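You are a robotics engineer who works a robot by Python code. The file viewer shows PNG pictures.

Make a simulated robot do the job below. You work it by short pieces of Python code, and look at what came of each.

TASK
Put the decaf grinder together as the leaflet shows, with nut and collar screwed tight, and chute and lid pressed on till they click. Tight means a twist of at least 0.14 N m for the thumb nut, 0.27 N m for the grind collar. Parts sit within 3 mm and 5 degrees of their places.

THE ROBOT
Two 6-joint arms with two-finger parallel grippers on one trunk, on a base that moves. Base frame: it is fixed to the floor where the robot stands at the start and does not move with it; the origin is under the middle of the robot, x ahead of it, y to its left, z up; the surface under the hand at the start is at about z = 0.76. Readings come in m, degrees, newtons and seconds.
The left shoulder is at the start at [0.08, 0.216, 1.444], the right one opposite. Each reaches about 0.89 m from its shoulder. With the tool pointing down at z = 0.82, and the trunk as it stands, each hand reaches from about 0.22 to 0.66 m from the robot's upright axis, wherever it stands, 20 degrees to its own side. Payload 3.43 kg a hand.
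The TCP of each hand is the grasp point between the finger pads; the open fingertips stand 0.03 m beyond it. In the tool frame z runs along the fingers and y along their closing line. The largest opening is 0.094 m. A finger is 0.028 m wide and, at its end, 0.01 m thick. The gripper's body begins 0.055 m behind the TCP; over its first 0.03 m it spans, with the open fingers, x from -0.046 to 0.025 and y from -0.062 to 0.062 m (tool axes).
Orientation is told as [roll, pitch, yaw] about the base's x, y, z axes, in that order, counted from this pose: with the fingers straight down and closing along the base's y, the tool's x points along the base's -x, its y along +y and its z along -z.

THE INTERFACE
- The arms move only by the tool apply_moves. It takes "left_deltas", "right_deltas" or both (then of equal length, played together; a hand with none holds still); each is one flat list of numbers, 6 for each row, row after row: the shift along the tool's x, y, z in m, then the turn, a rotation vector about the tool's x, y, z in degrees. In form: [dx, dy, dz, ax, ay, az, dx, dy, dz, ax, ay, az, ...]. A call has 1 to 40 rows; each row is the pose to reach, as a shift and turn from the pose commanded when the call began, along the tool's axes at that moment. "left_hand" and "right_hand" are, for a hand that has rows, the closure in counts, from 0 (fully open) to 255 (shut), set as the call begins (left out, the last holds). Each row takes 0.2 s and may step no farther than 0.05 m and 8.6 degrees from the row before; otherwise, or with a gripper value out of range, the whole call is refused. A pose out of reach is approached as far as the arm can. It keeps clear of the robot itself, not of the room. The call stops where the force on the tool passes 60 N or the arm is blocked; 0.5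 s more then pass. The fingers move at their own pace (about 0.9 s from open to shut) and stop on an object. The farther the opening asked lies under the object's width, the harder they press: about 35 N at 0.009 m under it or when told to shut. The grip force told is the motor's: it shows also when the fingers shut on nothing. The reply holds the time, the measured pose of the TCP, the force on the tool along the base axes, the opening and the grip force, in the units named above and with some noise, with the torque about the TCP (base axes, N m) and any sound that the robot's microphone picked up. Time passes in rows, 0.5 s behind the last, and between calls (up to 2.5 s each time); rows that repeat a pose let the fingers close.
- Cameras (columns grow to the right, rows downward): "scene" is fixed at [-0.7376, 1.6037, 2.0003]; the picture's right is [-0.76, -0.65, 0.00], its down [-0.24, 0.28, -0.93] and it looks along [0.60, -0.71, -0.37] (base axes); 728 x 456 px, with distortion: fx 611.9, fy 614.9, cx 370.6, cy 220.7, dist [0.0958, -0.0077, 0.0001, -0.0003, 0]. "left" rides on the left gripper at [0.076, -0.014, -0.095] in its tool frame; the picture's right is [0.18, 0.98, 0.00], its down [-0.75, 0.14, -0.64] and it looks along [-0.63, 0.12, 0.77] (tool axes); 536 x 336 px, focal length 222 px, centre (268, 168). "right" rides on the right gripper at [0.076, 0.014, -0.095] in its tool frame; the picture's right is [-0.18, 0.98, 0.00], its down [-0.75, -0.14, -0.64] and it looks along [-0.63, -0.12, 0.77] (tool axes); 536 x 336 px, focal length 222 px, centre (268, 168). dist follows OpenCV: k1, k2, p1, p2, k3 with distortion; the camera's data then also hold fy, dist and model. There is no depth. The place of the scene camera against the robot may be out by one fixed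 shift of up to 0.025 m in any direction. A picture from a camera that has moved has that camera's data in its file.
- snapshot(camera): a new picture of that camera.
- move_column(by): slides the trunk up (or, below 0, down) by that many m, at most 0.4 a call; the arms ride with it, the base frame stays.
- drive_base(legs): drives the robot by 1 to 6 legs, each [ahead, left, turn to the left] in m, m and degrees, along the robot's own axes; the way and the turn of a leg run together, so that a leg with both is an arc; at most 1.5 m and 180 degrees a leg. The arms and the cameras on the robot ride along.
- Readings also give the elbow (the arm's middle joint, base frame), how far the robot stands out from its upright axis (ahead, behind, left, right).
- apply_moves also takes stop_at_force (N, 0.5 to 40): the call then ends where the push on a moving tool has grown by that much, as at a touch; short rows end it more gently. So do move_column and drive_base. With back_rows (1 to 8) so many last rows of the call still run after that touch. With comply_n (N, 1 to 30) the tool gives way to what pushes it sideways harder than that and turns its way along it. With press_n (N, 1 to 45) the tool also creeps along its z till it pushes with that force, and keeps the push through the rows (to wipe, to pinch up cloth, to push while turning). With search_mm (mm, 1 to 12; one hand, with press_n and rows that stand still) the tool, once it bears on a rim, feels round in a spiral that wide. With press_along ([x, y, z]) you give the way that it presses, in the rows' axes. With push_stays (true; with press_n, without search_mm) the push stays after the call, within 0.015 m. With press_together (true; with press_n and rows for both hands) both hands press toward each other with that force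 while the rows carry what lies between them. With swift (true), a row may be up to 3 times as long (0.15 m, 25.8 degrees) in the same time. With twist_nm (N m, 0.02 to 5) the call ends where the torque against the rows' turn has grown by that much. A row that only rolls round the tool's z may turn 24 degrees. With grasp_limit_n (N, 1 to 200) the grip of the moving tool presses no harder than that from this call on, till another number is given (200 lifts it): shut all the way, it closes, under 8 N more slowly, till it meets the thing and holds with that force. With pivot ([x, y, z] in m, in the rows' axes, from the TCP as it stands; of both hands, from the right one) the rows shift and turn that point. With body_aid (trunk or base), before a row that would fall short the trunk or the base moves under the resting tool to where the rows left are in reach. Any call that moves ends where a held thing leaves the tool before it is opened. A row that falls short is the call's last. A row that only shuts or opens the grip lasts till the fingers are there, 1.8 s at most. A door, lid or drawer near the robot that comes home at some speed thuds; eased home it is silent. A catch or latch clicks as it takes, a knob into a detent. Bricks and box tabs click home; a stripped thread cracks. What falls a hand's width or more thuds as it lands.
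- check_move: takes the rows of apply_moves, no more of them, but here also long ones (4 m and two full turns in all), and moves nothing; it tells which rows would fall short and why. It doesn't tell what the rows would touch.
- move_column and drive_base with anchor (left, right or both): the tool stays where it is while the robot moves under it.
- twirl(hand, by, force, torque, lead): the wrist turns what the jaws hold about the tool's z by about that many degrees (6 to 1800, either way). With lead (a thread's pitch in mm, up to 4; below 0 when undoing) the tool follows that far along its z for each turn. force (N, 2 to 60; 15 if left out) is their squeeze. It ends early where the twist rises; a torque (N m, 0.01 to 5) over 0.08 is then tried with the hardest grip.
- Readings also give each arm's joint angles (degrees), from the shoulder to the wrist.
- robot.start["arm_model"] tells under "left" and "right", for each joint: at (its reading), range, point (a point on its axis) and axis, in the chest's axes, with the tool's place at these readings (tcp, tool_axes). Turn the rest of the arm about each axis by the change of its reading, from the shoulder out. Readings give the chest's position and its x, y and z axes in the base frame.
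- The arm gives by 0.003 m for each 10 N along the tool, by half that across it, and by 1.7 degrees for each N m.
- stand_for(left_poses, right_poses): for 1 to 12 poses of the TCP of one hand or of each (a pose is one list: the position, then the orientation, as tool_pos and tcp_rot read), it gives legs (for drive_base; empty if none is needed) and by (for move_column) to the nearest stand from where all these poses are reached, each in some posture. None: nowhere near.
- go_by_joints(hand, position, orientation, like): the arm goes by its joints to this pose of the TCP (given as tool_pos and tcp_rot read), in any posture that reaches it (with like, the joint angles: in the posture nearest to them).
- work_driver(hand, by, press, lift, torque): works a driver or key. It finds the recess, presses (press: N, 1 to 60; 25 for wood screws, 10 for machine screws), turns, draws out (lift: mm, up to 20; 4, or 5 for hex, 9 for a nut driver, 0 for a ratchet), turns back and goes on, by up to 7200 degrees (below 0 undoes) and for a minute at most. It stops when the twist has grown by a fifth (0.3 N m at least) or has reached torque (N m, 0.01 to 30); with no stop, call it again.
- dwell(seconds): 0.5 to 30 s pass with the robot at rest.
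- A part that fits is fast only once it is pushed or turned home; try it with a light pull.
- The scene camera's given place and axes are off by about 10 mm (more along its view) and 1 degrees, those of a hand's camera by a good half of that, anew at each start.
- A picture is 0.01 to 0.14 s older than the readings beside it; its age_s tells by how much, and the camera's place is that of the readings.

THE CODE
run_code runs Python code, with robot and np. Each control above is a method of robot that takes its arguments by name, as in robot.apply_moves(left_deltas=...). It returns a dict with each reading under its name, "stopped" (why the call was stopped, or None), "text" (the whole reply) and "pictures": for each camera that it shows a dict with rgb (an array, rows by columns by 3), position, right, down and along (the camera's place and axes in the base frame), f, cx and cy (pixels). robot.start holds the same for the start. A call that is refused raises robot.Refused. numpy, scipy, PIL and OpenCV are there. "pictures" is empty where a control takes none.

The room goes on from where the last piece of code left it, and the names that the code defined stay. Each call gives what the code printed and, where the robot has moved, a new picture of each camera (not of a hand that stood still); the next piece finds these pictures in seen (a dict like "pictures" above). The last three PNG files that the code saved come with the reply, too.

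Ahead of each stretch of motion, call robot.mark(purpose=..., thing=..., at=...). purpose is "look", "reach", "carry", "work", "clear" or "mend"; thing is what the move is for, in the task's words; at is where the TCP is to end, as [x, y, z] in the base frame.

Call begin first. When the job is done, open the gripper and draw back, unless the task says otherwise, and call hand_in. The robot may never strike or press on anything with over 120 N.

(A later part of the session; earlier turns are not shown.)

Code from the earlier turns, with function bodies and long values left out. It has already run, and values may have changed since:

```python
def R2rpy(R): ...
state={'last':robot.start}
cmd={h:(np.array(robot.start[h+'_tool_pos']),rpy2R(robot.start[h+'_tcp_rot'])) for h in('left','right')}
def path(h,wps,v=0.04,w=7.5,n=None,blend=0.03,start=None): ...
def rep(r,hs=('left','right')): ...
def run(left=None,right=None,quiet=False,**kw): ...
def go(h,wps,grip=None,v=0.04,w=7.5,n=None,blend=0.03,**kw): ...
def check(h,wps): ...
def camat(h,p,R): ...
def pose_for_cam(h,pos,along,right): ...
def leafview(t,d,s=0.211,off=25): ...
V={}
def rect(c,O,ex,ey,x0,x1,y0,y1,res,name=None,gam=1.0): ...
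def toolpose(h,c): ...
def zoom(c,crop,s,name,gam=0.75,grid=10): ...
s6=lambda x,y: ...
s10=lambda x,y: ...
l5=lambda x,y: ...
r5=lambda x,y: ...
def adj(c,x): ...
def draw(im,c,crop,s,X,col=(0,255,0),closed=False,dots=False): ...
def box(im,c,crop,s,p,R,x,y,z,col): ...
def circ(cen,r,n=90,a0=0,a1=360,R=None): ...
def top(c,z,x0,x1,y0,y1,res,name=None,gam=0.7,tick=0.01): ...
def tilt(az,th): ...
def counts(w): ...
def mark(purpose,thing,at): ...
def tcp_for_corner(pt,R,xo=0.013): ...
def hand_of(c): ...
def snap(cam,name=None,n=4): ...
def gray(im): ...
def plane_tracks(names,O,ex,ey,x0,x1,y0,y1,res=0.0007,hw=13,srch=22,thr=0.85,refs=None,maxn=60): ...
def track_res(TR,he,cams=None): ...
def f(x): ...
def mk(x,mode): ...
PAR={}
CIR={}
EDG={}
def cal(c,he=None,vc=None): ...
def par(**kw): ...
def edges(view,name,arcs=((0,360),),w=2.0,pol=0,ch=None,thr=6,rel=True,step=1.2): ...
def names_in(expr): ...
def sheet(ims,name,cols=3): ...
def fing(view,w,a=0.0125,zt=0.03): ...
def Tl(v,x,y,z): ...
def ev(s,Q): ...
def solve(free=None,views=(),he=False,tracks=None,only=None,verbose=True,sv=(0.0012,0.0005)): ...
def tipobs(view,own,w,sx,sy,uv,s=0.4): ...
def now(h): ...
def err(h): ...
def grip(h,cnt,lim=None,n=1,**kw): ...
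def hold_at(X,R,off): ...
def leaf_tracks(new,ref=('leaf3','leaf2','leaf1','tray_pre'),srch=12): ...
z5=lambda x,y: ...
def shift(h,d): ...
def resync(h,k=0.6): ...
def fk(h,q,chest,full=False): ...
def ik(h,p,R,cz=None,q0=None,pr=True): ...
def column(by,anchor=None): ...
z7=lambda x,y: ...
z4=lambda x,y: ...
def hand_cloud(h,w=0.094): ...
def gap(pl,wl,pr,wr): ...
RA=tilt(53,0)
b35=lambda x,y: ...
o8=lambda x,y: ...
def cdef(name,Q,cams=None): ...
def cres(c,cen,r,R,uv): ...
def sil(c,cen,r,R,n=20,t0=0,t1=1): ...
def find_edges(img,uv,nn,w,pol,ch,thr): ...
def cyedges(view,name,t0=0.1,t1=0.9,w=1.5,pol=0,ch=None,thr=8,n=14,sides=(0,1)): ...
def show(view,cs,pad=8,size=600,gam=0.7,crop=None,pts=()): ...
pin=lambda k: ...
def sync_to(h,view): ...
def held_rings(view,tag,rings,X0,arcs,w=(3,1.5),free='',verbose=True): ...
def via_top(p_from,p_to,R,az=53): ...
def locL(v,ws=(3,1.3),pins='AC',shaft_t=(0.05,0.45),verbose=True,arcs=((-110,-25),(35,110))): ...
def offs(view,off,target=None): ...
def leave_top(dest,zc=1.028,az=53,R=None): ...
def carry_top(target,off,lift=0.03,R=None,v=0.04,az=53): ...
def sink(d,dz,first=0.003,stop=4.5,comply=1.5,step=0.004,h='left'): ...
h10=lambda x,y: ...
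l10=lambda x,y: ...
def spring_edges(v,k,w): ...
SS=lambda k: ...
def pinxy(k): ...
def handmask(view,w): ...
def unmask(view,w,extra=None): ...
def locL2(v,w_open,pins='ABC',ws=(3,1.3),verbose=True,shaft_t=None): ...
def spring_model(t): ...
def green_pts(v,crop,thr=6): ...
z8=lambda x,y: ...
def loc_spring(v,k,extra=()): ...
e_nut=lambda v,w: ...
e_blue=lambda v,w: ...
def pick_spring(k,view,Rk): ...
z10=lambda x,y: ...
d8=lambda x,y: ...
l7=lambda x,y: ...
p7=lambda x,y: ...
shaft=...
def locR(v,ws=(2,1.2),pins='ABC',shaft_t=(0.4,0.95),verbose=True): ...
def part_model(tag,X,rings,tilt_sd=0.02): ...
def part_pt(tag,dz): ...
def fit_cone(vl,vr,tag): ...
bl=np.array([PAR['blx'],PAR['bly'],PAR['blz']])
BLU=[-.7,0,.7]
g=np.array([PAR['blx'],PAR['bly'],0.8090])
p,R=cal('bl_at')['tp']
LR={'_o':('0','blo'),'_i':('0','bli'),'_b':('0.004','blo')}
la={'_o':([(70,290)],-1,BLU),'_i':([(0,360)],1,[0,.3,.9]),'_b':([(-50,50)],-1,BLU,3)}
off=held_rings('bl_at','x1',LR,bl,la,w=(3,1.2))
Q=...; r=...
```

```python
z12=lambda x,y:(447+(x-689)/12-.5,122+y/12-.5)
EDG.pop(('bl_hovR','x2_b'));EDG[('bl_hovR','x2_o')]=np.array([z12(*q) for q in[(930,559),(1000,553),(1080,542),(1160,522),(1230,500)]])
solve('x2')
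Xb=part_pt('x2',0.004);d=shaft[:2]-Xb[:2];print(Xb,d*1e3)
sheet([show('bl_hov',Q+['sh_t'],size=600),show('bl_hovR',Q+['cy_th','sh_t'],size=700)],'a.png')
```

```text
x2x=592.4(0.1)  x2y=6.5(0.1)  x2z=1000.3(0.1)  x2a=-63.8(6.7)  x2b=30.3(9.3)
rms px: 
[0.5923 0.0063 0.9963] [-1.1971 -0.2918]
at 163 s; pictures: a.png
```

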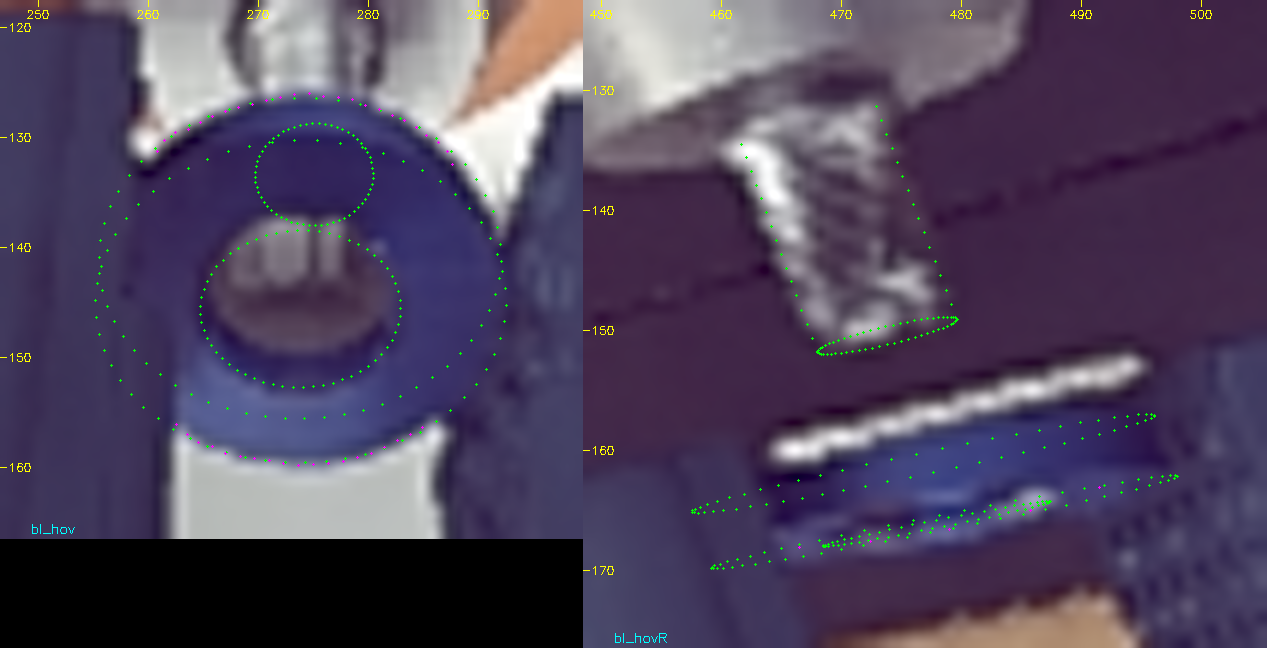

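```python
p,R=cal('bl_hov')['tp'];off=R.T@(np.array([0.5925,0.0068,0.9996])-p);print(off*1e3)
r=sink(np.array([-0.0013,-0.0007]),0.970-0.9956-0.0015,first=0.004,stop=4)
snap('left','bl_h2',4);snap('right','bl_h2R',4)
locL2('bl_h2',0.021,pins='');locR('bl_h2R',shaft_t=None)
X,d=offs('bl_h2',off);PAR.update(x2x=X[0],x2y=X[1],x2z=X[2],x2a=0,x2b=0)
sheet([show('bl_h2',Q+['sh_t'],size=600,pad=14),show('bl_h2R',Q+['cy_th','sh_t'],size=700,pad=14)],'a.png')
```

```text
[-0.163   0.2707 24.6504]
t 165.0 stopped: stopped in row 9 (left hand): the force on the tool changed by as much as was asked; the commanded pose now lies on the row's line, as far along as the tool got
  left [0.5894, 0.0049, 0.9999] [0.0, -0.3, 52.9] F [-0.4, 0.4, 1.9] T [0.01, 0.01, -0.01] w 0.0211 g 12.7 q [-22.5, 34.2, 0.0, 69.6, -0.1, -103.7, 75.4]
  | left joints allow a turn about the tool's z of: [240.0, -90.0] | stopped in row 9 (left hand): the force on the tool changed by as much as was asked; the commanded pose now lies on the row's line, as far along as the tool got

rms px: 
 vc bl_h2 [ 0.27 -0.05 -0.    0.53  0.13  0.51]

rms px: 
 vc bl_h2R [ 0.12 -0.13  0.16 -0.12  0.3  -0.03]
  part at [591.5   5.9 976.3] shift [-0.46  0.13]
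at 165 s; pictures: scene, left, a.png
```

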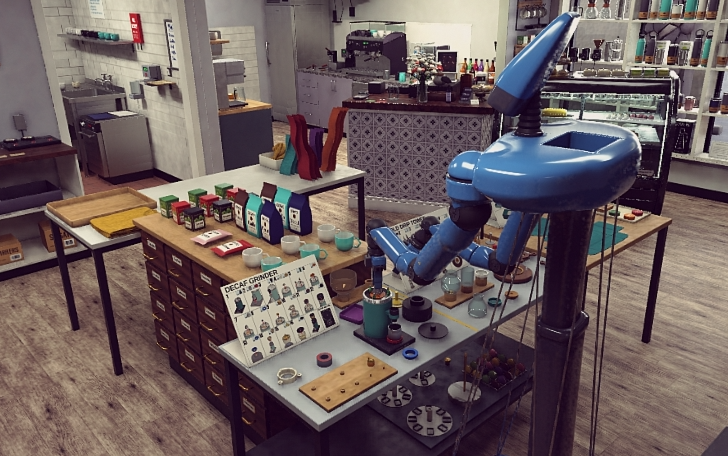

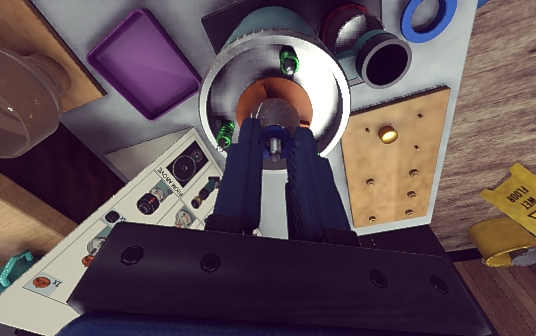

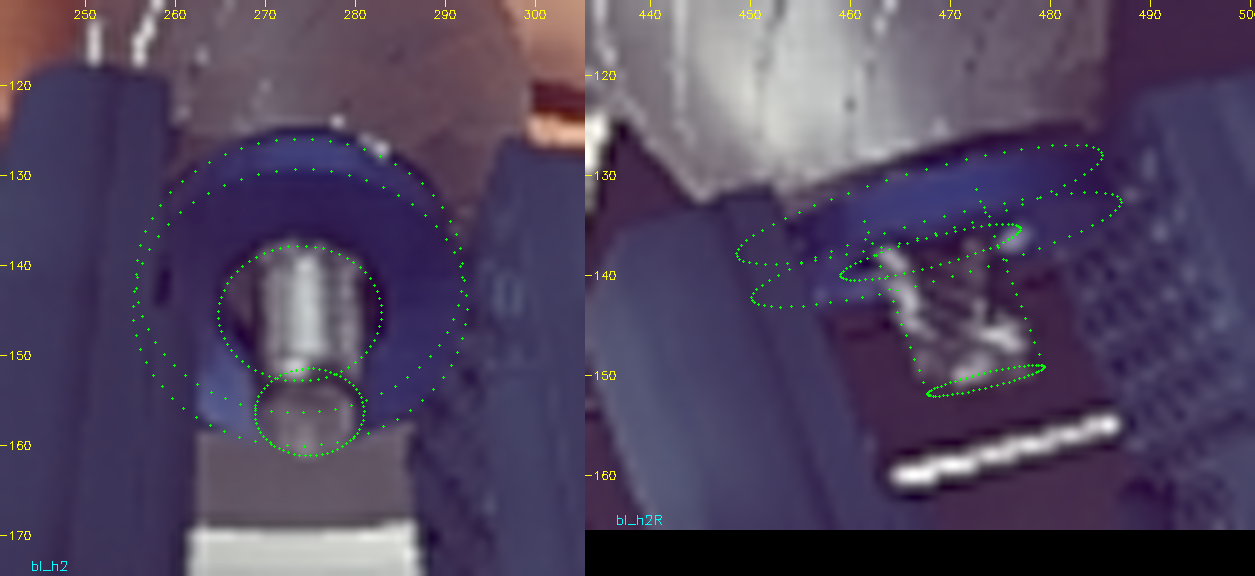

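```python
p0,Rc=cmd['left']
r=run(left=[(p0+[-0.0005,0.0002,0.0002],Rc)]*2,quiet=True)
snap('left','bl_h3',4);locL2('bl_h3',0.021,pins='');X,d=offs('bl_h3',off)
mark('clear','blue washer',cmd['left'][0]+[0,0,0.03])
r=grip('left',counts(0.031))
snap('left','bl_rel',4);snap('right','bl_relR',4)
sheet([zoom(V['bl_rel'],(240,110,310,175),10,None),zoom(V['bl_relR'],(434,110,504,165),11,None),zoom(V['cn_doneR'],(434,110,504,165),11,None),zoom(V['bl_h2R'],(434,110,504,165),11,None)],'a.png',2)
```

```text
rms px: 
 vc bl_h3 [0.49 0.16 0.   0.12 0.53 1.11]
  part at [590.6   6.1 976.3] shift [ 0.49 -0.11]
t 166.7 stopped: None
  left [0.5895, 0.0042, 1.0008] [0.0, -0.3, 52.9] F [-0.1, -0.3, 0.2] T [0.0, -0.01, 0.02] w 0.031 g 0.1 q [-22.5, 34.1, 0.0, 69.8, -0.1, -103.9, 75.4]
  | left joints allow a turn about the tool's z of: [240.0, -90.0]
at 167 s; pictures: scene, left, a.png
```

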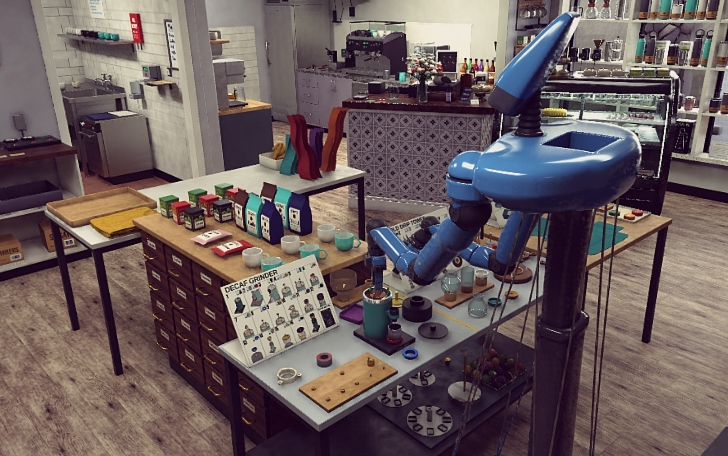

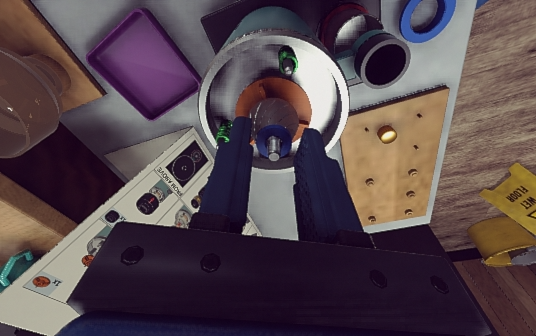

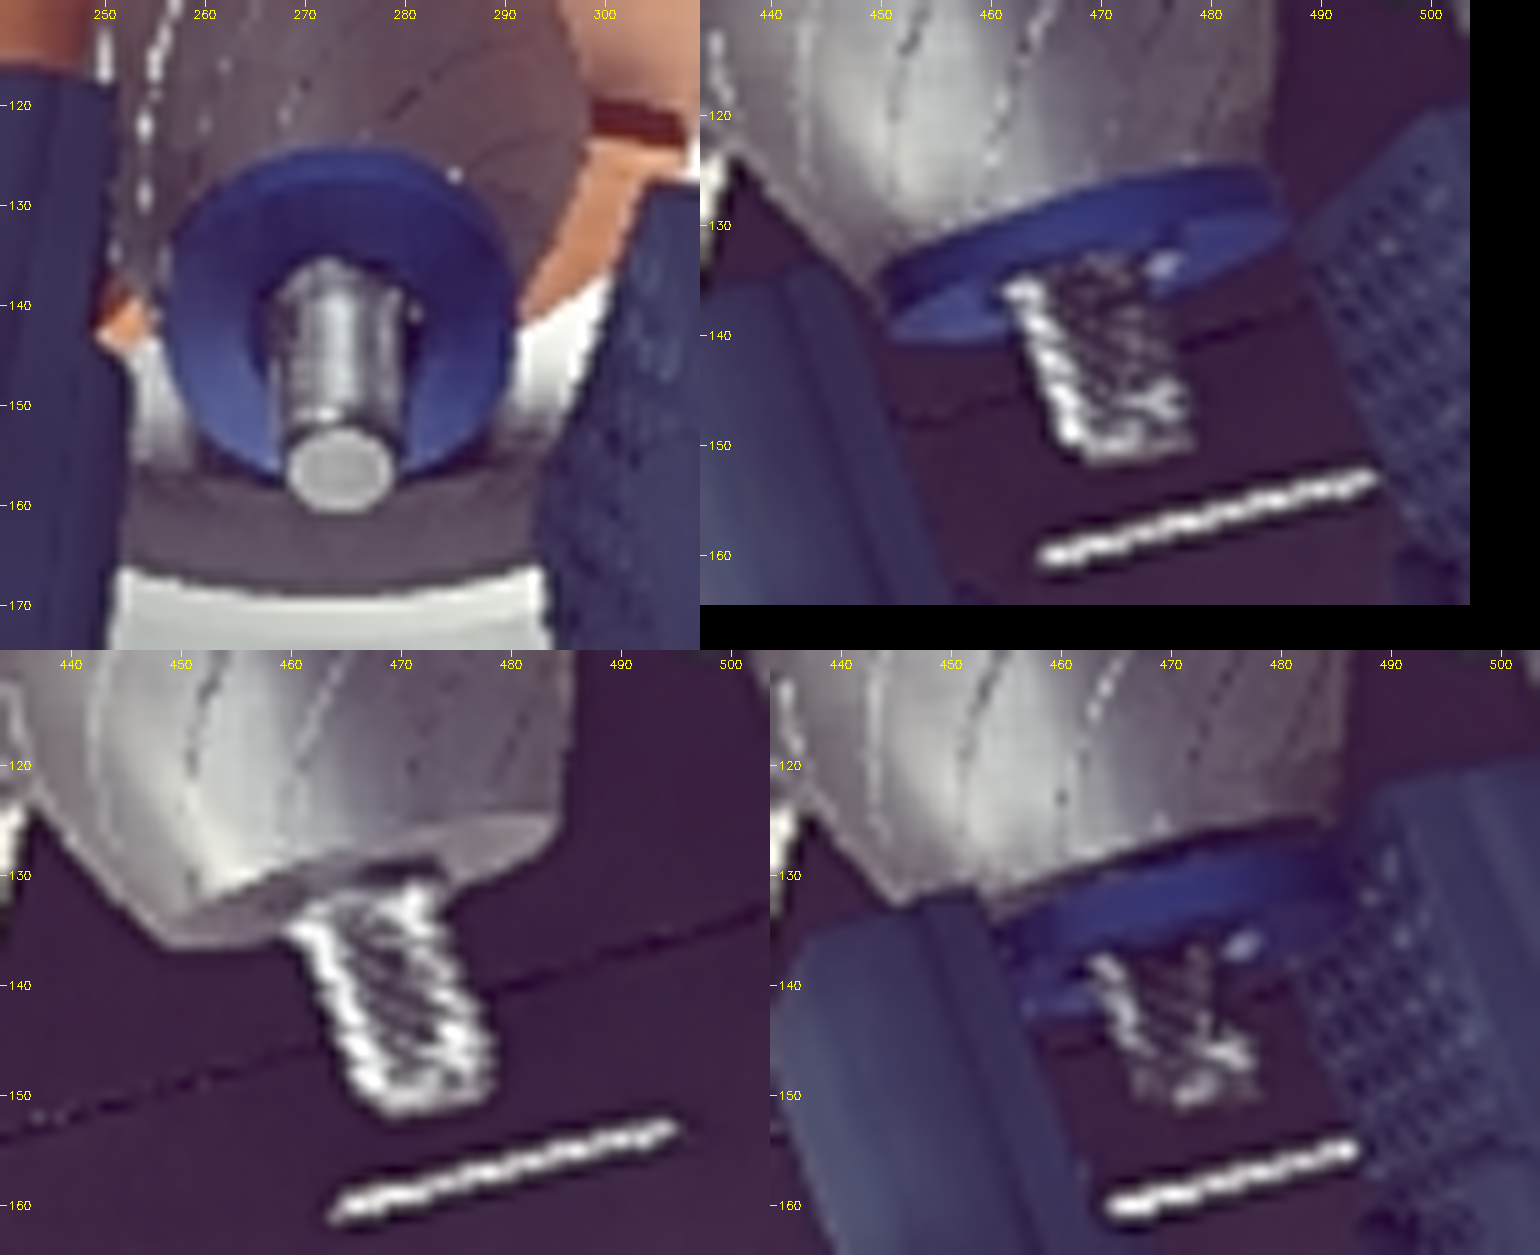

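```python
nt=np.array([PAR['ntx'],PAR['nty'],PAR['ntz']])
mark('reach','thumb nut',[nt[0],nt[1],0.807])
resync('left',0.6);p0,Rc=cmd['left']
wp=[(np.array([p0[0],p0[1],1.028]),Rc),(np.array([0.575,0.085,1.022]),RA),(np.array([0.515,0.155,0.94]),RA),(np.array([nt[0],nt[1],0.845]),RA)]
r=go('left',wp,v=0.04,blend=0.012)
snap('left','nt_pre',4);snap('right','bl_doneR',4)
for w in(3,1.3):
    edges('nt_pre','nt_t',[(100,260)],w,0,thr=5);edges('nt_pre','nt_b',[(-70,70)],w,1,thr=4)
    unmask('nt_pre',0.031);solve('nt',views=['nt_pre'],verbose=w<2,sv=(0.0015,0.001))
sheet([show('nt_pre',['nt_t','nt_b'],size=600,pad=12),zoom(V['bl_doneR'],(385,40,536,160),6,None,0.7)],'a.png');print(cal('nt_pre')['tp'][0])
```

```text
t 169.3 stopped: None
  left [0.4748, 0.1897, 0.8425] [0.0, -0.2, 52.9] F [-0.3, 0.5, 0.2] T [0.03, -0.01, 0.02] w 0.031 g 0.1 q [-3.7, 6.6, 0.0, 82.8, 0.0, -89.3, 56.7]
  | left joints allow a turn about the tool's z of: [220.0, -110.0]
ntx=473.8(0.1)  nty=189.6(0.1)  ntz=788.6(0.1)  ntr=12.1(0.0)
rms px: left0/nt_t:0.75
 vc nt_pre [ 0.04  0.25 -0.   -0.49  0.08 -0.28]
[0.4758 0.1898 0.8443]
at 169 s; pictures: scene, left, a.png
```

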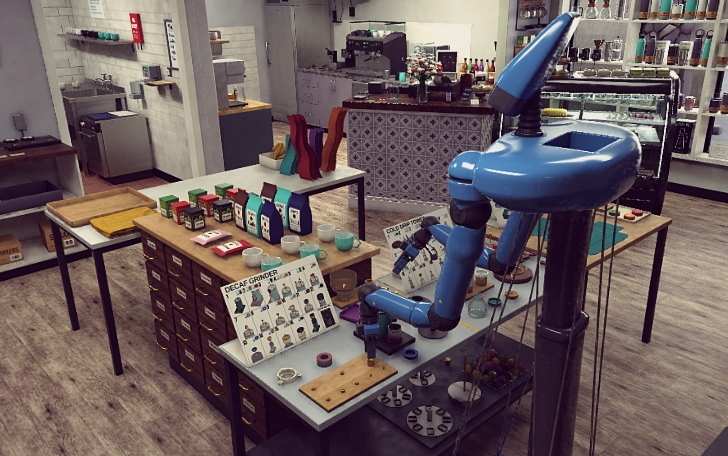

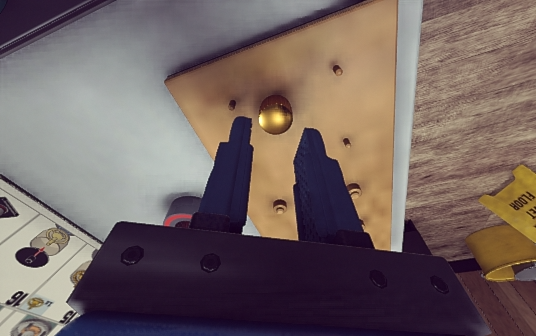

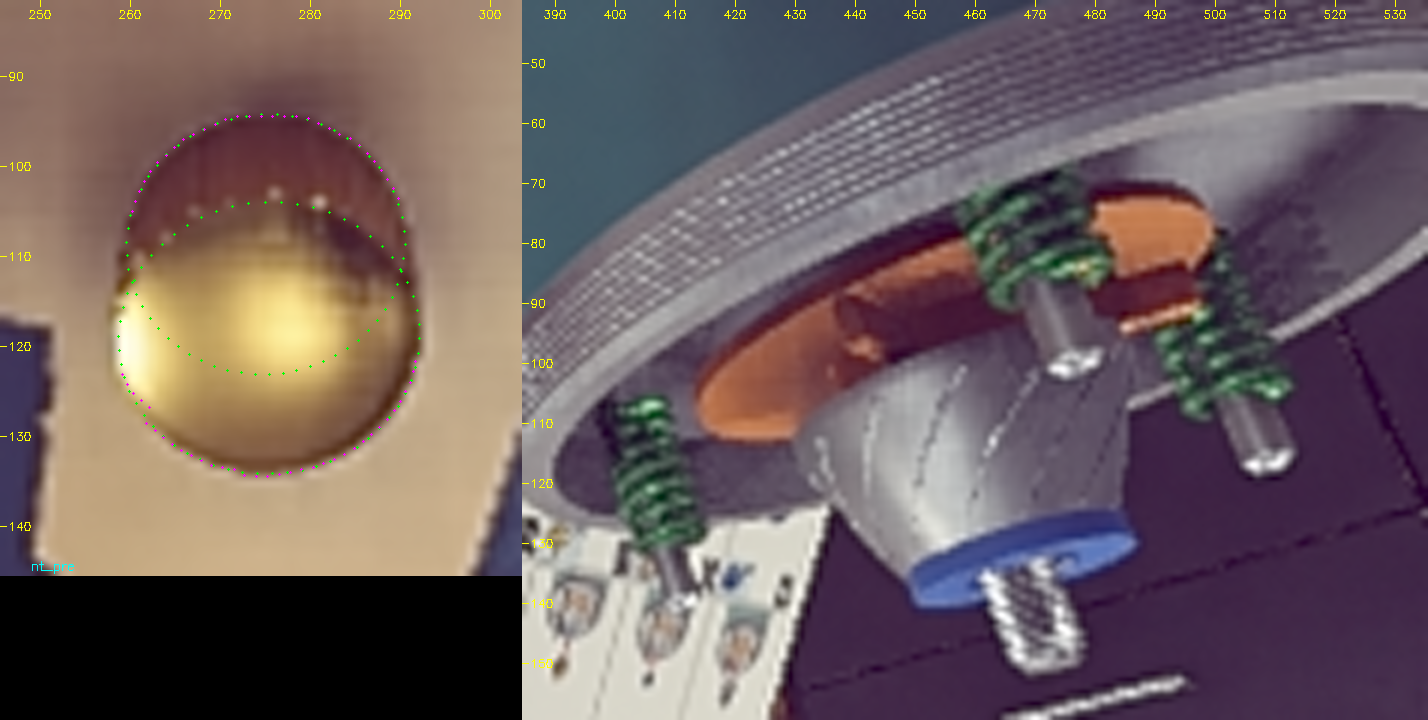

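```python
sync_to('left','nt_pre')
g=np.array([PAR['ntx']+0.0003,PAR['nty'],0.8070])
r=go('left',[(g,RA)],v=0.01,grip=counts(0.033),quiet=True)
snap('left','nt_at',4);p,R=cal('nt_at')['tp']
NR={'_t':('0','ntr'),'_b':('0.017','ntr')}
na={'_t':([(110,250)],0,None,4),'_b':([(-70,70)],1,None,3)}
off=held_rings('nt_at','y1',NR,nt,na,w=(3,1.2));print(off*1e3,p)
sheet([show('nt_at',['y1'+k for k in NR],size=600,pad=15)],'a.png')
```

```text
y1x=472.7(0.1)  y1y=190.3(0.2)  y1z=787.9(0.3)
rms px: 
[-0.7657 -0.4648 17.8526] [0.4719 0.1899 0.8057]
at 171 s; pictures: scene, left, a.png
```

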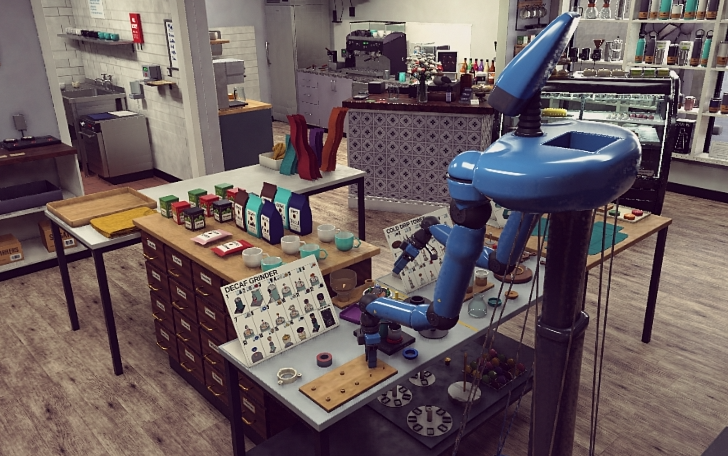

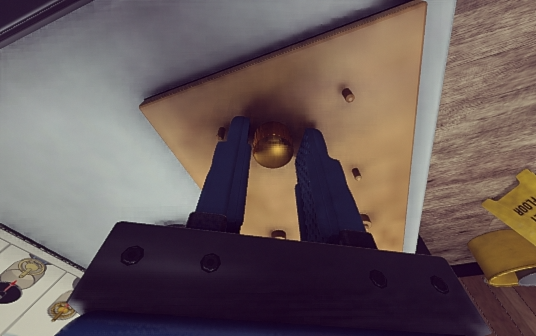

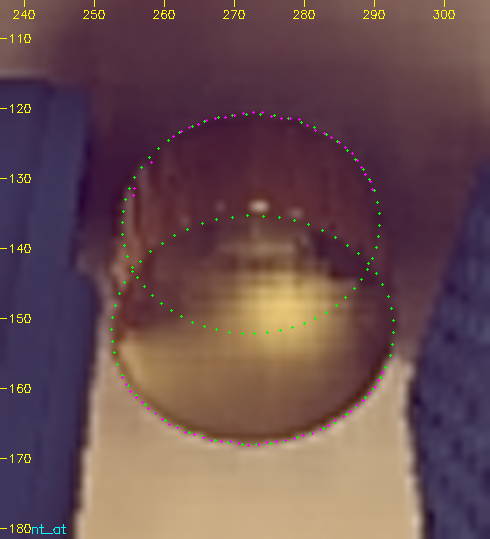

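```python
r=grip('left',255,25)
if 0.021<r['left_grip_width']<0.026:
    off[1]=0.0002
    mark('carry','thumb nut',[shaft[0],shaft[1],1.012])
    r=carry_top(shaft+[0,0,0.017+0.004],off)
    snap('left','nt_hov',4);snap('right','nt_hovR',4)
    locL2('nt_hov',0.023,pins='');locR('nt_hovR',shaft_t=None)
    X,d=offs('nt_hov',off)
    Q=part_model('y2',X,NR,0.01)
    sheet([show('nt_hov',Q+['sh_t'],size=700),show('nt_hovR',Q+['cy_th','sh_t'],size=700)],'a.png')
```

```text
t 172.6 stopped: None
  left [0.4727, 0.1895, 0.8055] [0.1, 0.1, 53.0] F [1.4, -1.0, 1.6] T [-0.01, -0.02, 0.0] w 0.0233 g 19.7 q [-3.9, 7.4, 0.0, 75.0, 0.0, -82.5, 56.8]
  | left joints allow a turn about the tool's z of: [230.0, -110.0]
t 175.3 stopped: None
  left [0.5901, 0.0049, 1.026] [-0.2, -0.2, 53.0] F [0.5, 0.6, -1.1] T [-0.03, -0.01, -0.01] w 0.0233 g 19.5 q [-22.5, 34.8, 0.0, 73.2, -0.1, -107.8, 75.5]
  | left joints allow a turn about the tool's z of: [240.0, -90.0]

rms px: 
 vc nt_hov [ 0.06 -0.05 -0.    0.43 -0.18  0.29]

rms px: 
 vc nt_hovR [ 0.06 -0.17 -0.01 -0.01 -0.1  -0.12]
  part at [ 591.5    6.1 1009.1] shift [-0.4  -0.15]
at 175 s; pictures: scene, left, a.png
```

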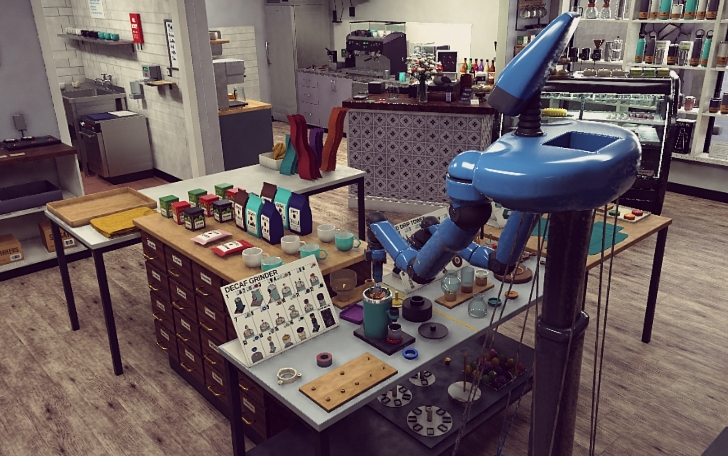

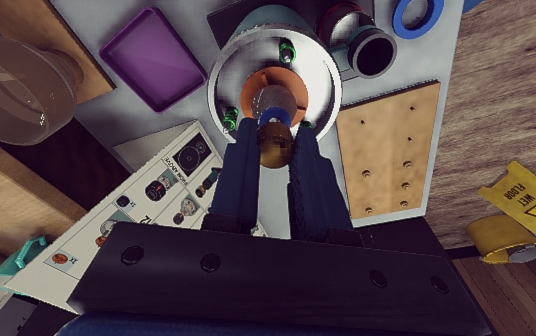

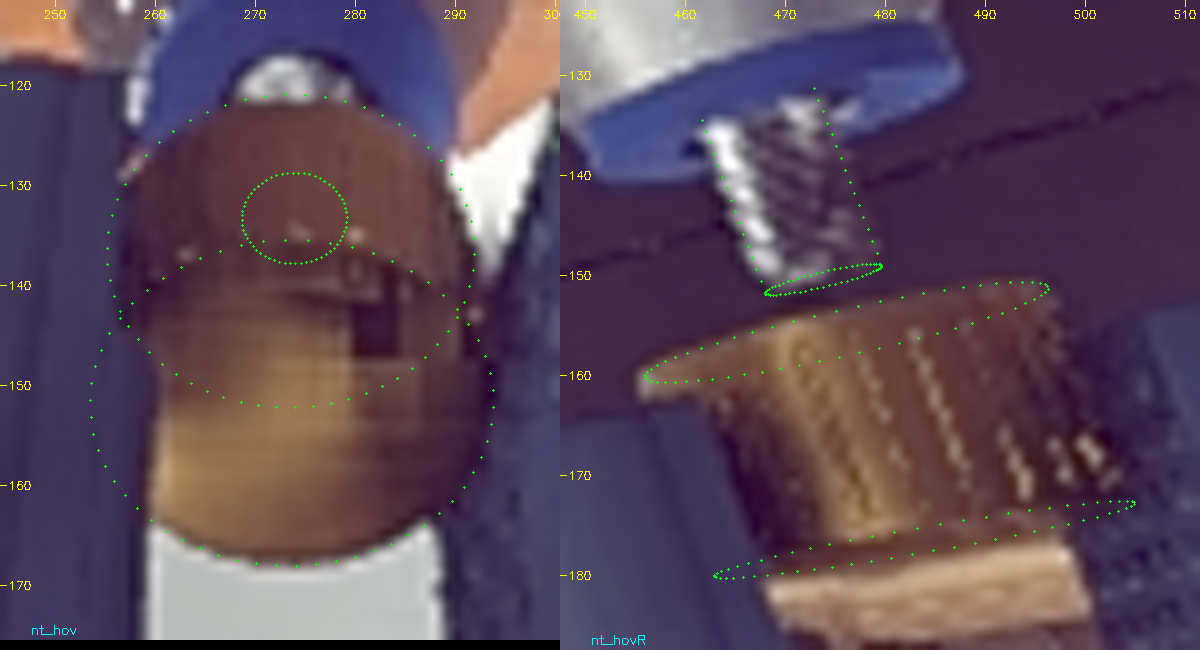

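```python
print(cmd['left'][0], R2rpy(cmd['left'][1]), d, off)
print(state['last']['text'])
```

```text
[0.5908 0.0053 1.0264] [ 0.  0. 53.] [-0.0004 -0.0002] [-0.0008  0.0002  0.0179]
t: 175.3
left_tool_pos: [0.5901, 0.0049, 1.026]
left_tcp_rot: [-0.2, -0.2, 53.0]
left_contact_force: [0.5, 0.6, -1.1]
left_ft_torque: [-0.03, -0.01, -0.01]
left_grip_width: 0.0233
left_gripper_force: 19.5
left_joint angles: [-22.5, 34.8, 0.0, 73.2, -0.1, -107.8, 75.5]
left_elbow: [0.2987, 0.1244, 1.1669]
right_tool_pos: [0.6117, -0.1642, 0.994]
right_tcp_rot: [0.2, -35.1, 31.6]
right_contact_force: [0.3, 0.6, 0.0]
right_ft_torque: [0.0, 0.01, -0.01]
right_grip_width: 0.0478
right_gripper_force: 0.1
right_joint angles: [1.5, 13.0, 0.0, 94.9, 19.0, -78.2, -32.2]
right_elbow: [0.1987, -0.2156, 1.1005]
left joints allow a turn about the tool's z of: [240.0, -90.0]
trunk travel left (down, up): [-0.776, 0.064]
robot x, y, heading: [0.0026, -0.0007, 0.0]
stands out: [0.653, 0.332, 0.307, 0.305]
chest position: [-0.0008, 0.0009, 1.4435]
chest axes: [[1.0, 0.0001, -0.0003], [-0.0001, 1.0, -0.0002], [0.0003, 0.0002, 1.0]]
at 175 s; pictures: none, as the robot has not moved
```

```python
snap('scene','scene6')
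sheet([zoom(V['nt_hov'],(0,0,536,336),1.5,None,grid=40),zoom(V['nt_hovR'],(0,0,536,336),1.5,None,grid=40)],'a.png',1)
zoom(V['scene6'],(0,0,728,456),2,'b.png',grid=40)
```

```text
at 175 s; pictures: a.png, b.png
```

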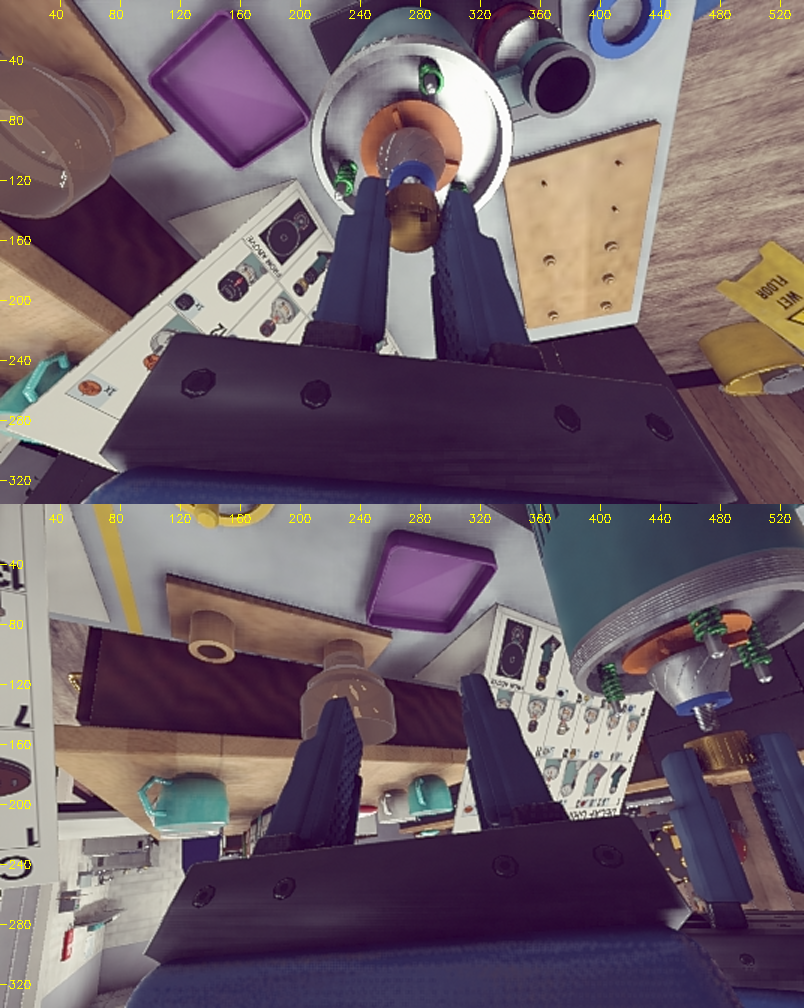

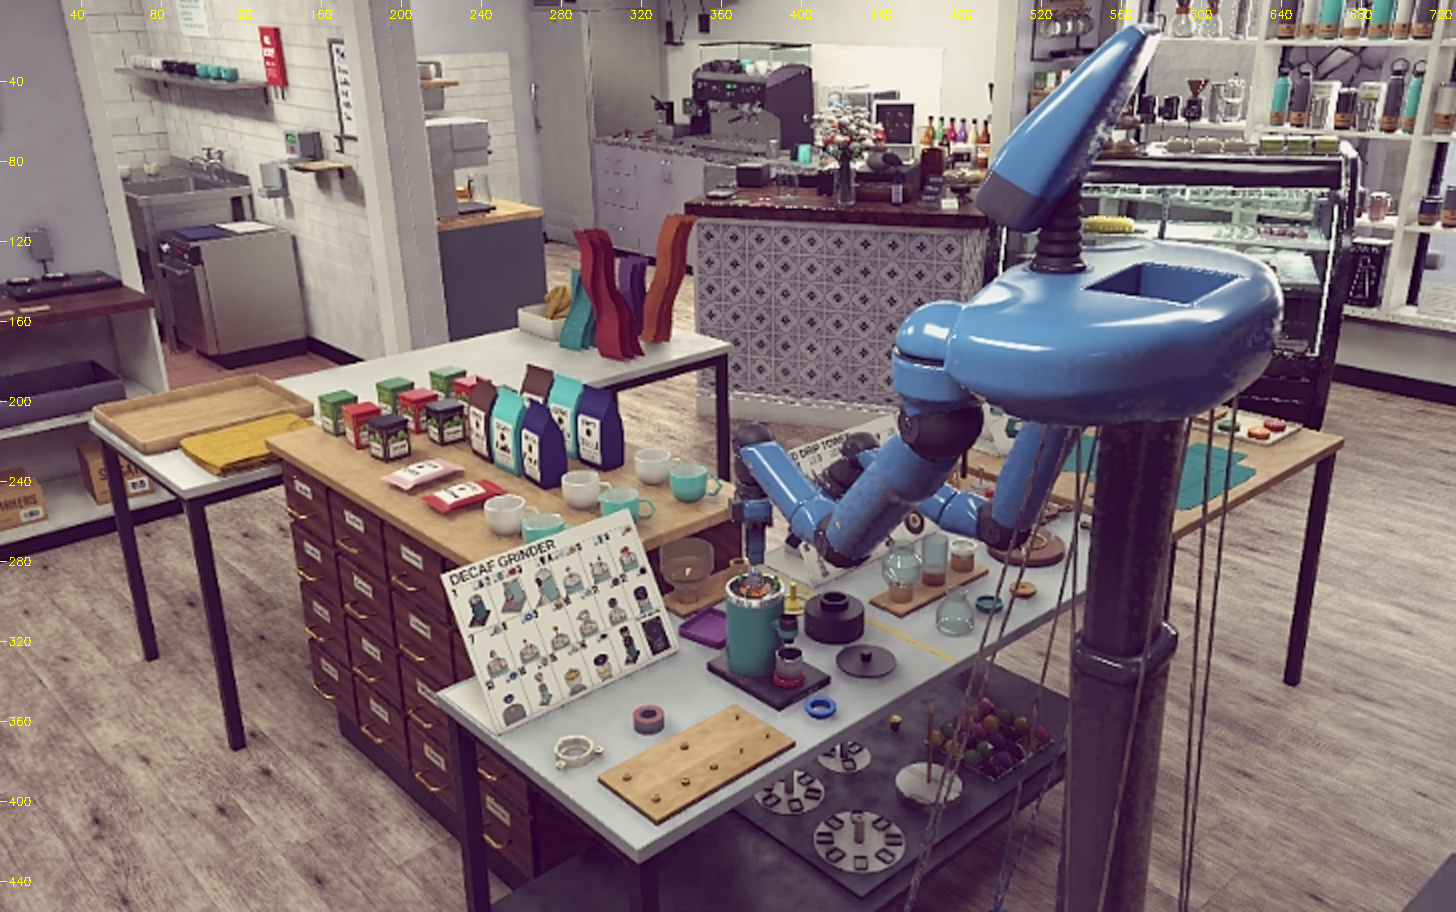

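```python
mark('carry','thumb nut',[0.5901,0.0049,1.010])
r=sink(np.array([-0.0003,-0.00015]),-0.020,first=0.003,stop=4.0)
err('left')
snap('left','nt_dn');snap('right','nt_dnR')
p,R=cal('nt_dn')['tp'];print('nut top',p+R@off)
sheet([zoom(V['nt_dn'],(220,70,330,180),6,None),zoom(V['nt_dnR'],(420,80,536,190),6,None)],'a.png',2)
```

```text
t 176.6 stopped: stopped in row 5 (left hand): the force on the tool changed by as much as was asked; the commanded pose now lies on the row's line, as far along as the tool got
  left [0.5898, 0.0043, 1.0191] [-0.2, -0.2, 53.0] F [-0.1, -0.6, -0.1] T [0.01, -0.01, -0.03] w 0.0233 g 19.3 q [-22.5, 34.6, 0.0, 72.3, -0.1, -106.7, 75.5]
  | left joints allow a turn about the tool's z of: [240.0, -90.0] | stopped in row 5 (left hand): the force on the tool changed by as much as was asked; the commanded pose now lies on the row's line, as far along as the tool got
  now left [0.5907 0.0057 1.0193] [-0.19 -0.05 52.87] now-cmd mm [0. 0. 0.] [0. 0. 0.]
nut top [0.5911 0.0064 1.0015]
at 177 s; pictures: scene, left, a.png
```

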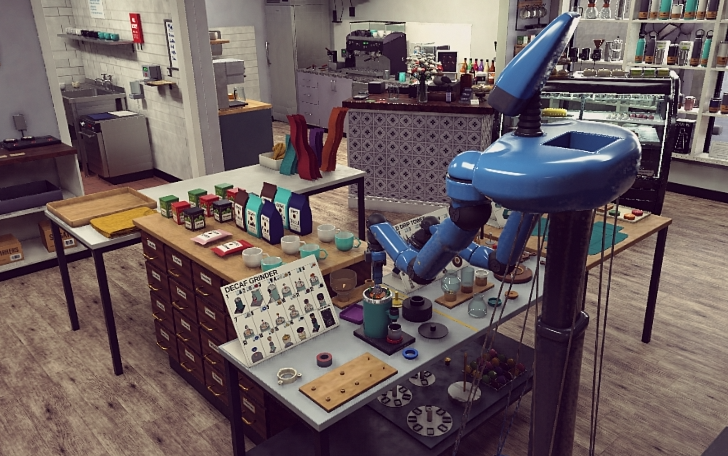

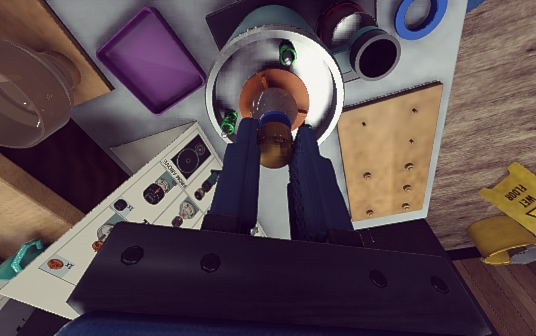

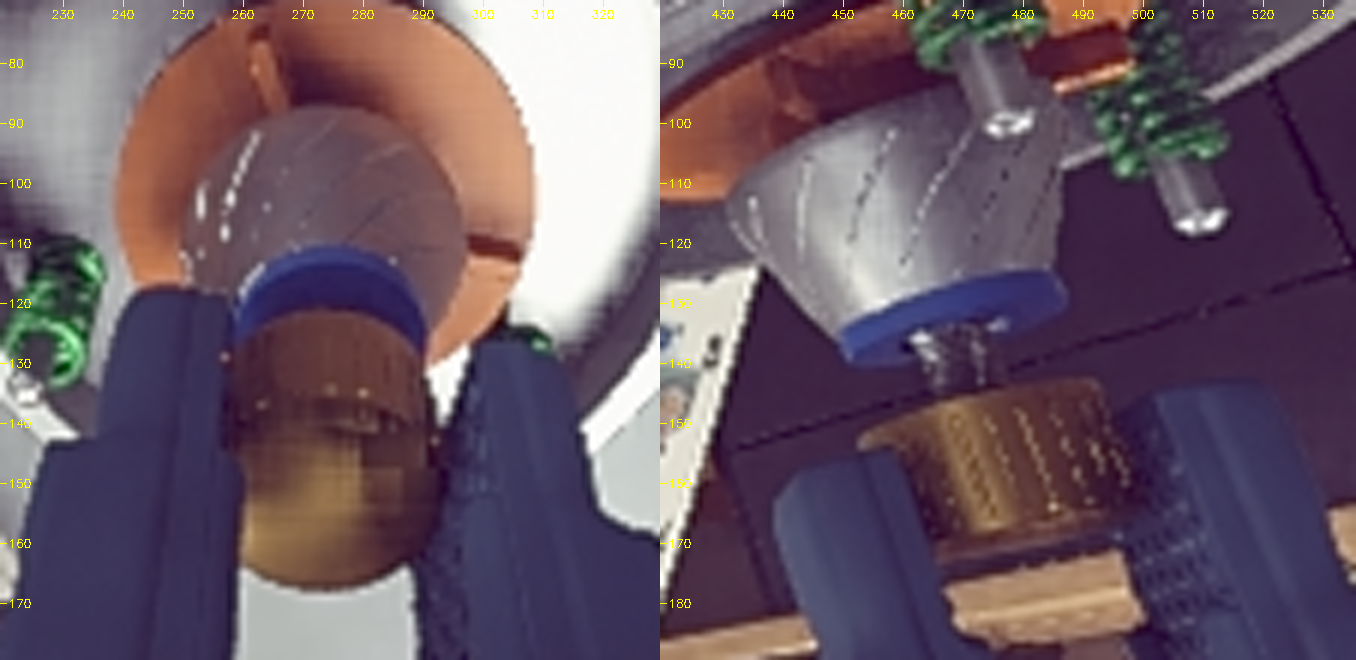

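```python
print({k:v for k,v in CIR.items() if k.lower().startswith(('n','cy_n','cy_sh','bl'))})
print({k:round(v,5) for k,v in PAR.items() if k[0] in 'Gn' or k.startswith('bl')})
print(robot.snapshot(camera='left')['text'])
sheet([zoom(V['nt_hovR'],(430,110,536,200),6,None),zoom(V['nt_dnR'],(430,110,536,200),6,None)],'a.png',2)
```

```text
{'cy_sh': ('Gx,Gy,Gf,Gr,Gs',), 'bl_o': ('blx,bly,blz,blo',), 'bl_i': ('blx,bly,blz,bli',), 'bl_b': ('blx,bly,blz-blt,blo',), 'nt_t': ('ntx,nty,ntz,ntr',), 'nt_b': ('ntx,nty,zB,ntr',)}
{'Gx': 0.59107, 'Gy': 0.00599, 'Gf': 0.92603, 'Gt': 0.98754, 'Gs': 0.97227, 'Gr': 0.00494, 'Gtr': 0.00355, 'Grz': 0.94198, 'Gro': 0.05453, 'Gri': 0.04967, 'Gpr': 0.04087, 'Gpa': -0.13389, 'Gpz': 0.96167, 'Gpd': 0.00251, 'blx': 0.44014, 'bly': 0.30303, 'blz': 0.78273, 'blo': 0.01156, 'bli': 0.00565, 'blt': 0.00391, 'ntx': 0.47377, 'nty': 0.18955, 'ntz': 0.78862, 'ntr': 0.01213}
taken
at 177 s; pictures: a.png
```

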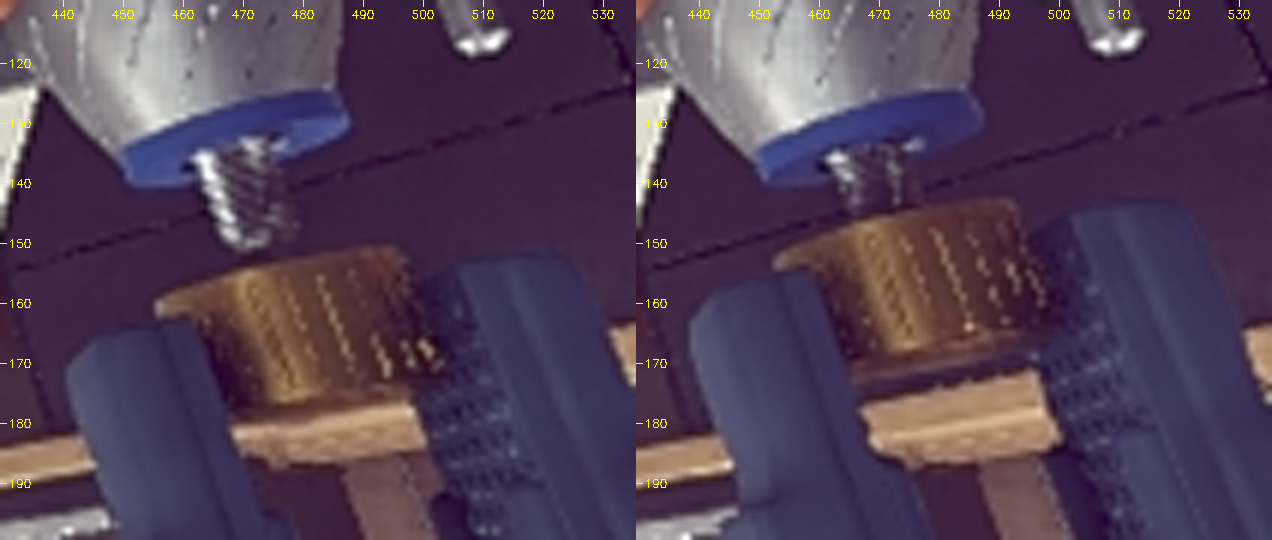

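```python
p0,Rc=cmd['left']
print([round(gap((p0,tilt(a,0)),0.024,now('right'),0.048),3) for a in range(53,-190,-30)])
mark('work','thumb nut',[p0[0],p0[1],p0[2]-0.002])
angs=[8,24,44,64,84,104,124,144,164,184,204,222,234]
rows=[]
for a in angs: rows+=[0,0,0,0,0,a]
r=robot.apply_moves(left_deltas=rows,pivot=[-0.0006,0.0001,0.0],press_n=4,twist_nm=0.15);state['last']=r;rep(r)
cmd['left']=now('left');print(cmd['left'][0],R2rpy(cmd['left'][1]))
snap('left','nt_t1');snap('right','nt_t1R')
sheet([zoom(V['nt_t1'],(220,70,330,180),6,None),zoom(V['nt_t1R'],(420,80,536,190),6,None)],'a.png',2)
```

```text
[np.float64(0.041), np.float64(0.071), np.float64(0.075), np.float64(0.071), np.float64(0.081), np.float64(0.087), np.float64(0.081), np.float64(0.071), np.float64(0.075)]
t 179.8 stopped: None
  left [0.5894, 0.0057, 1.0125] [0.1, -0.1, 179.0] F [-2.2, 2.2, 3.8] T [0.0, 0.01, -0.01] w 0.0233 g 19.7 q [-22.4, 34.8, 0.0, 70.9, 0.1, -105.8, -158.7]
  right [0.611, -0.164, 0.9944] [0.3, -35.1, 31.5] F [-0.1, 0.0, -1.0] T [0.02, 0.01, 0.02] w 0.0478 g 0.2 q [1.5, 13.0, 0.0, 94.9, 19.0, -78.2, -32.2]
  | left joints allow a turn about the tool's z of: [10.0, -330.0]
[0.5905 0.006  1.014 ] [ -0.0496  -0.1325 178.833 ]
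at 180 s; pictures: scene, left, a.png
```

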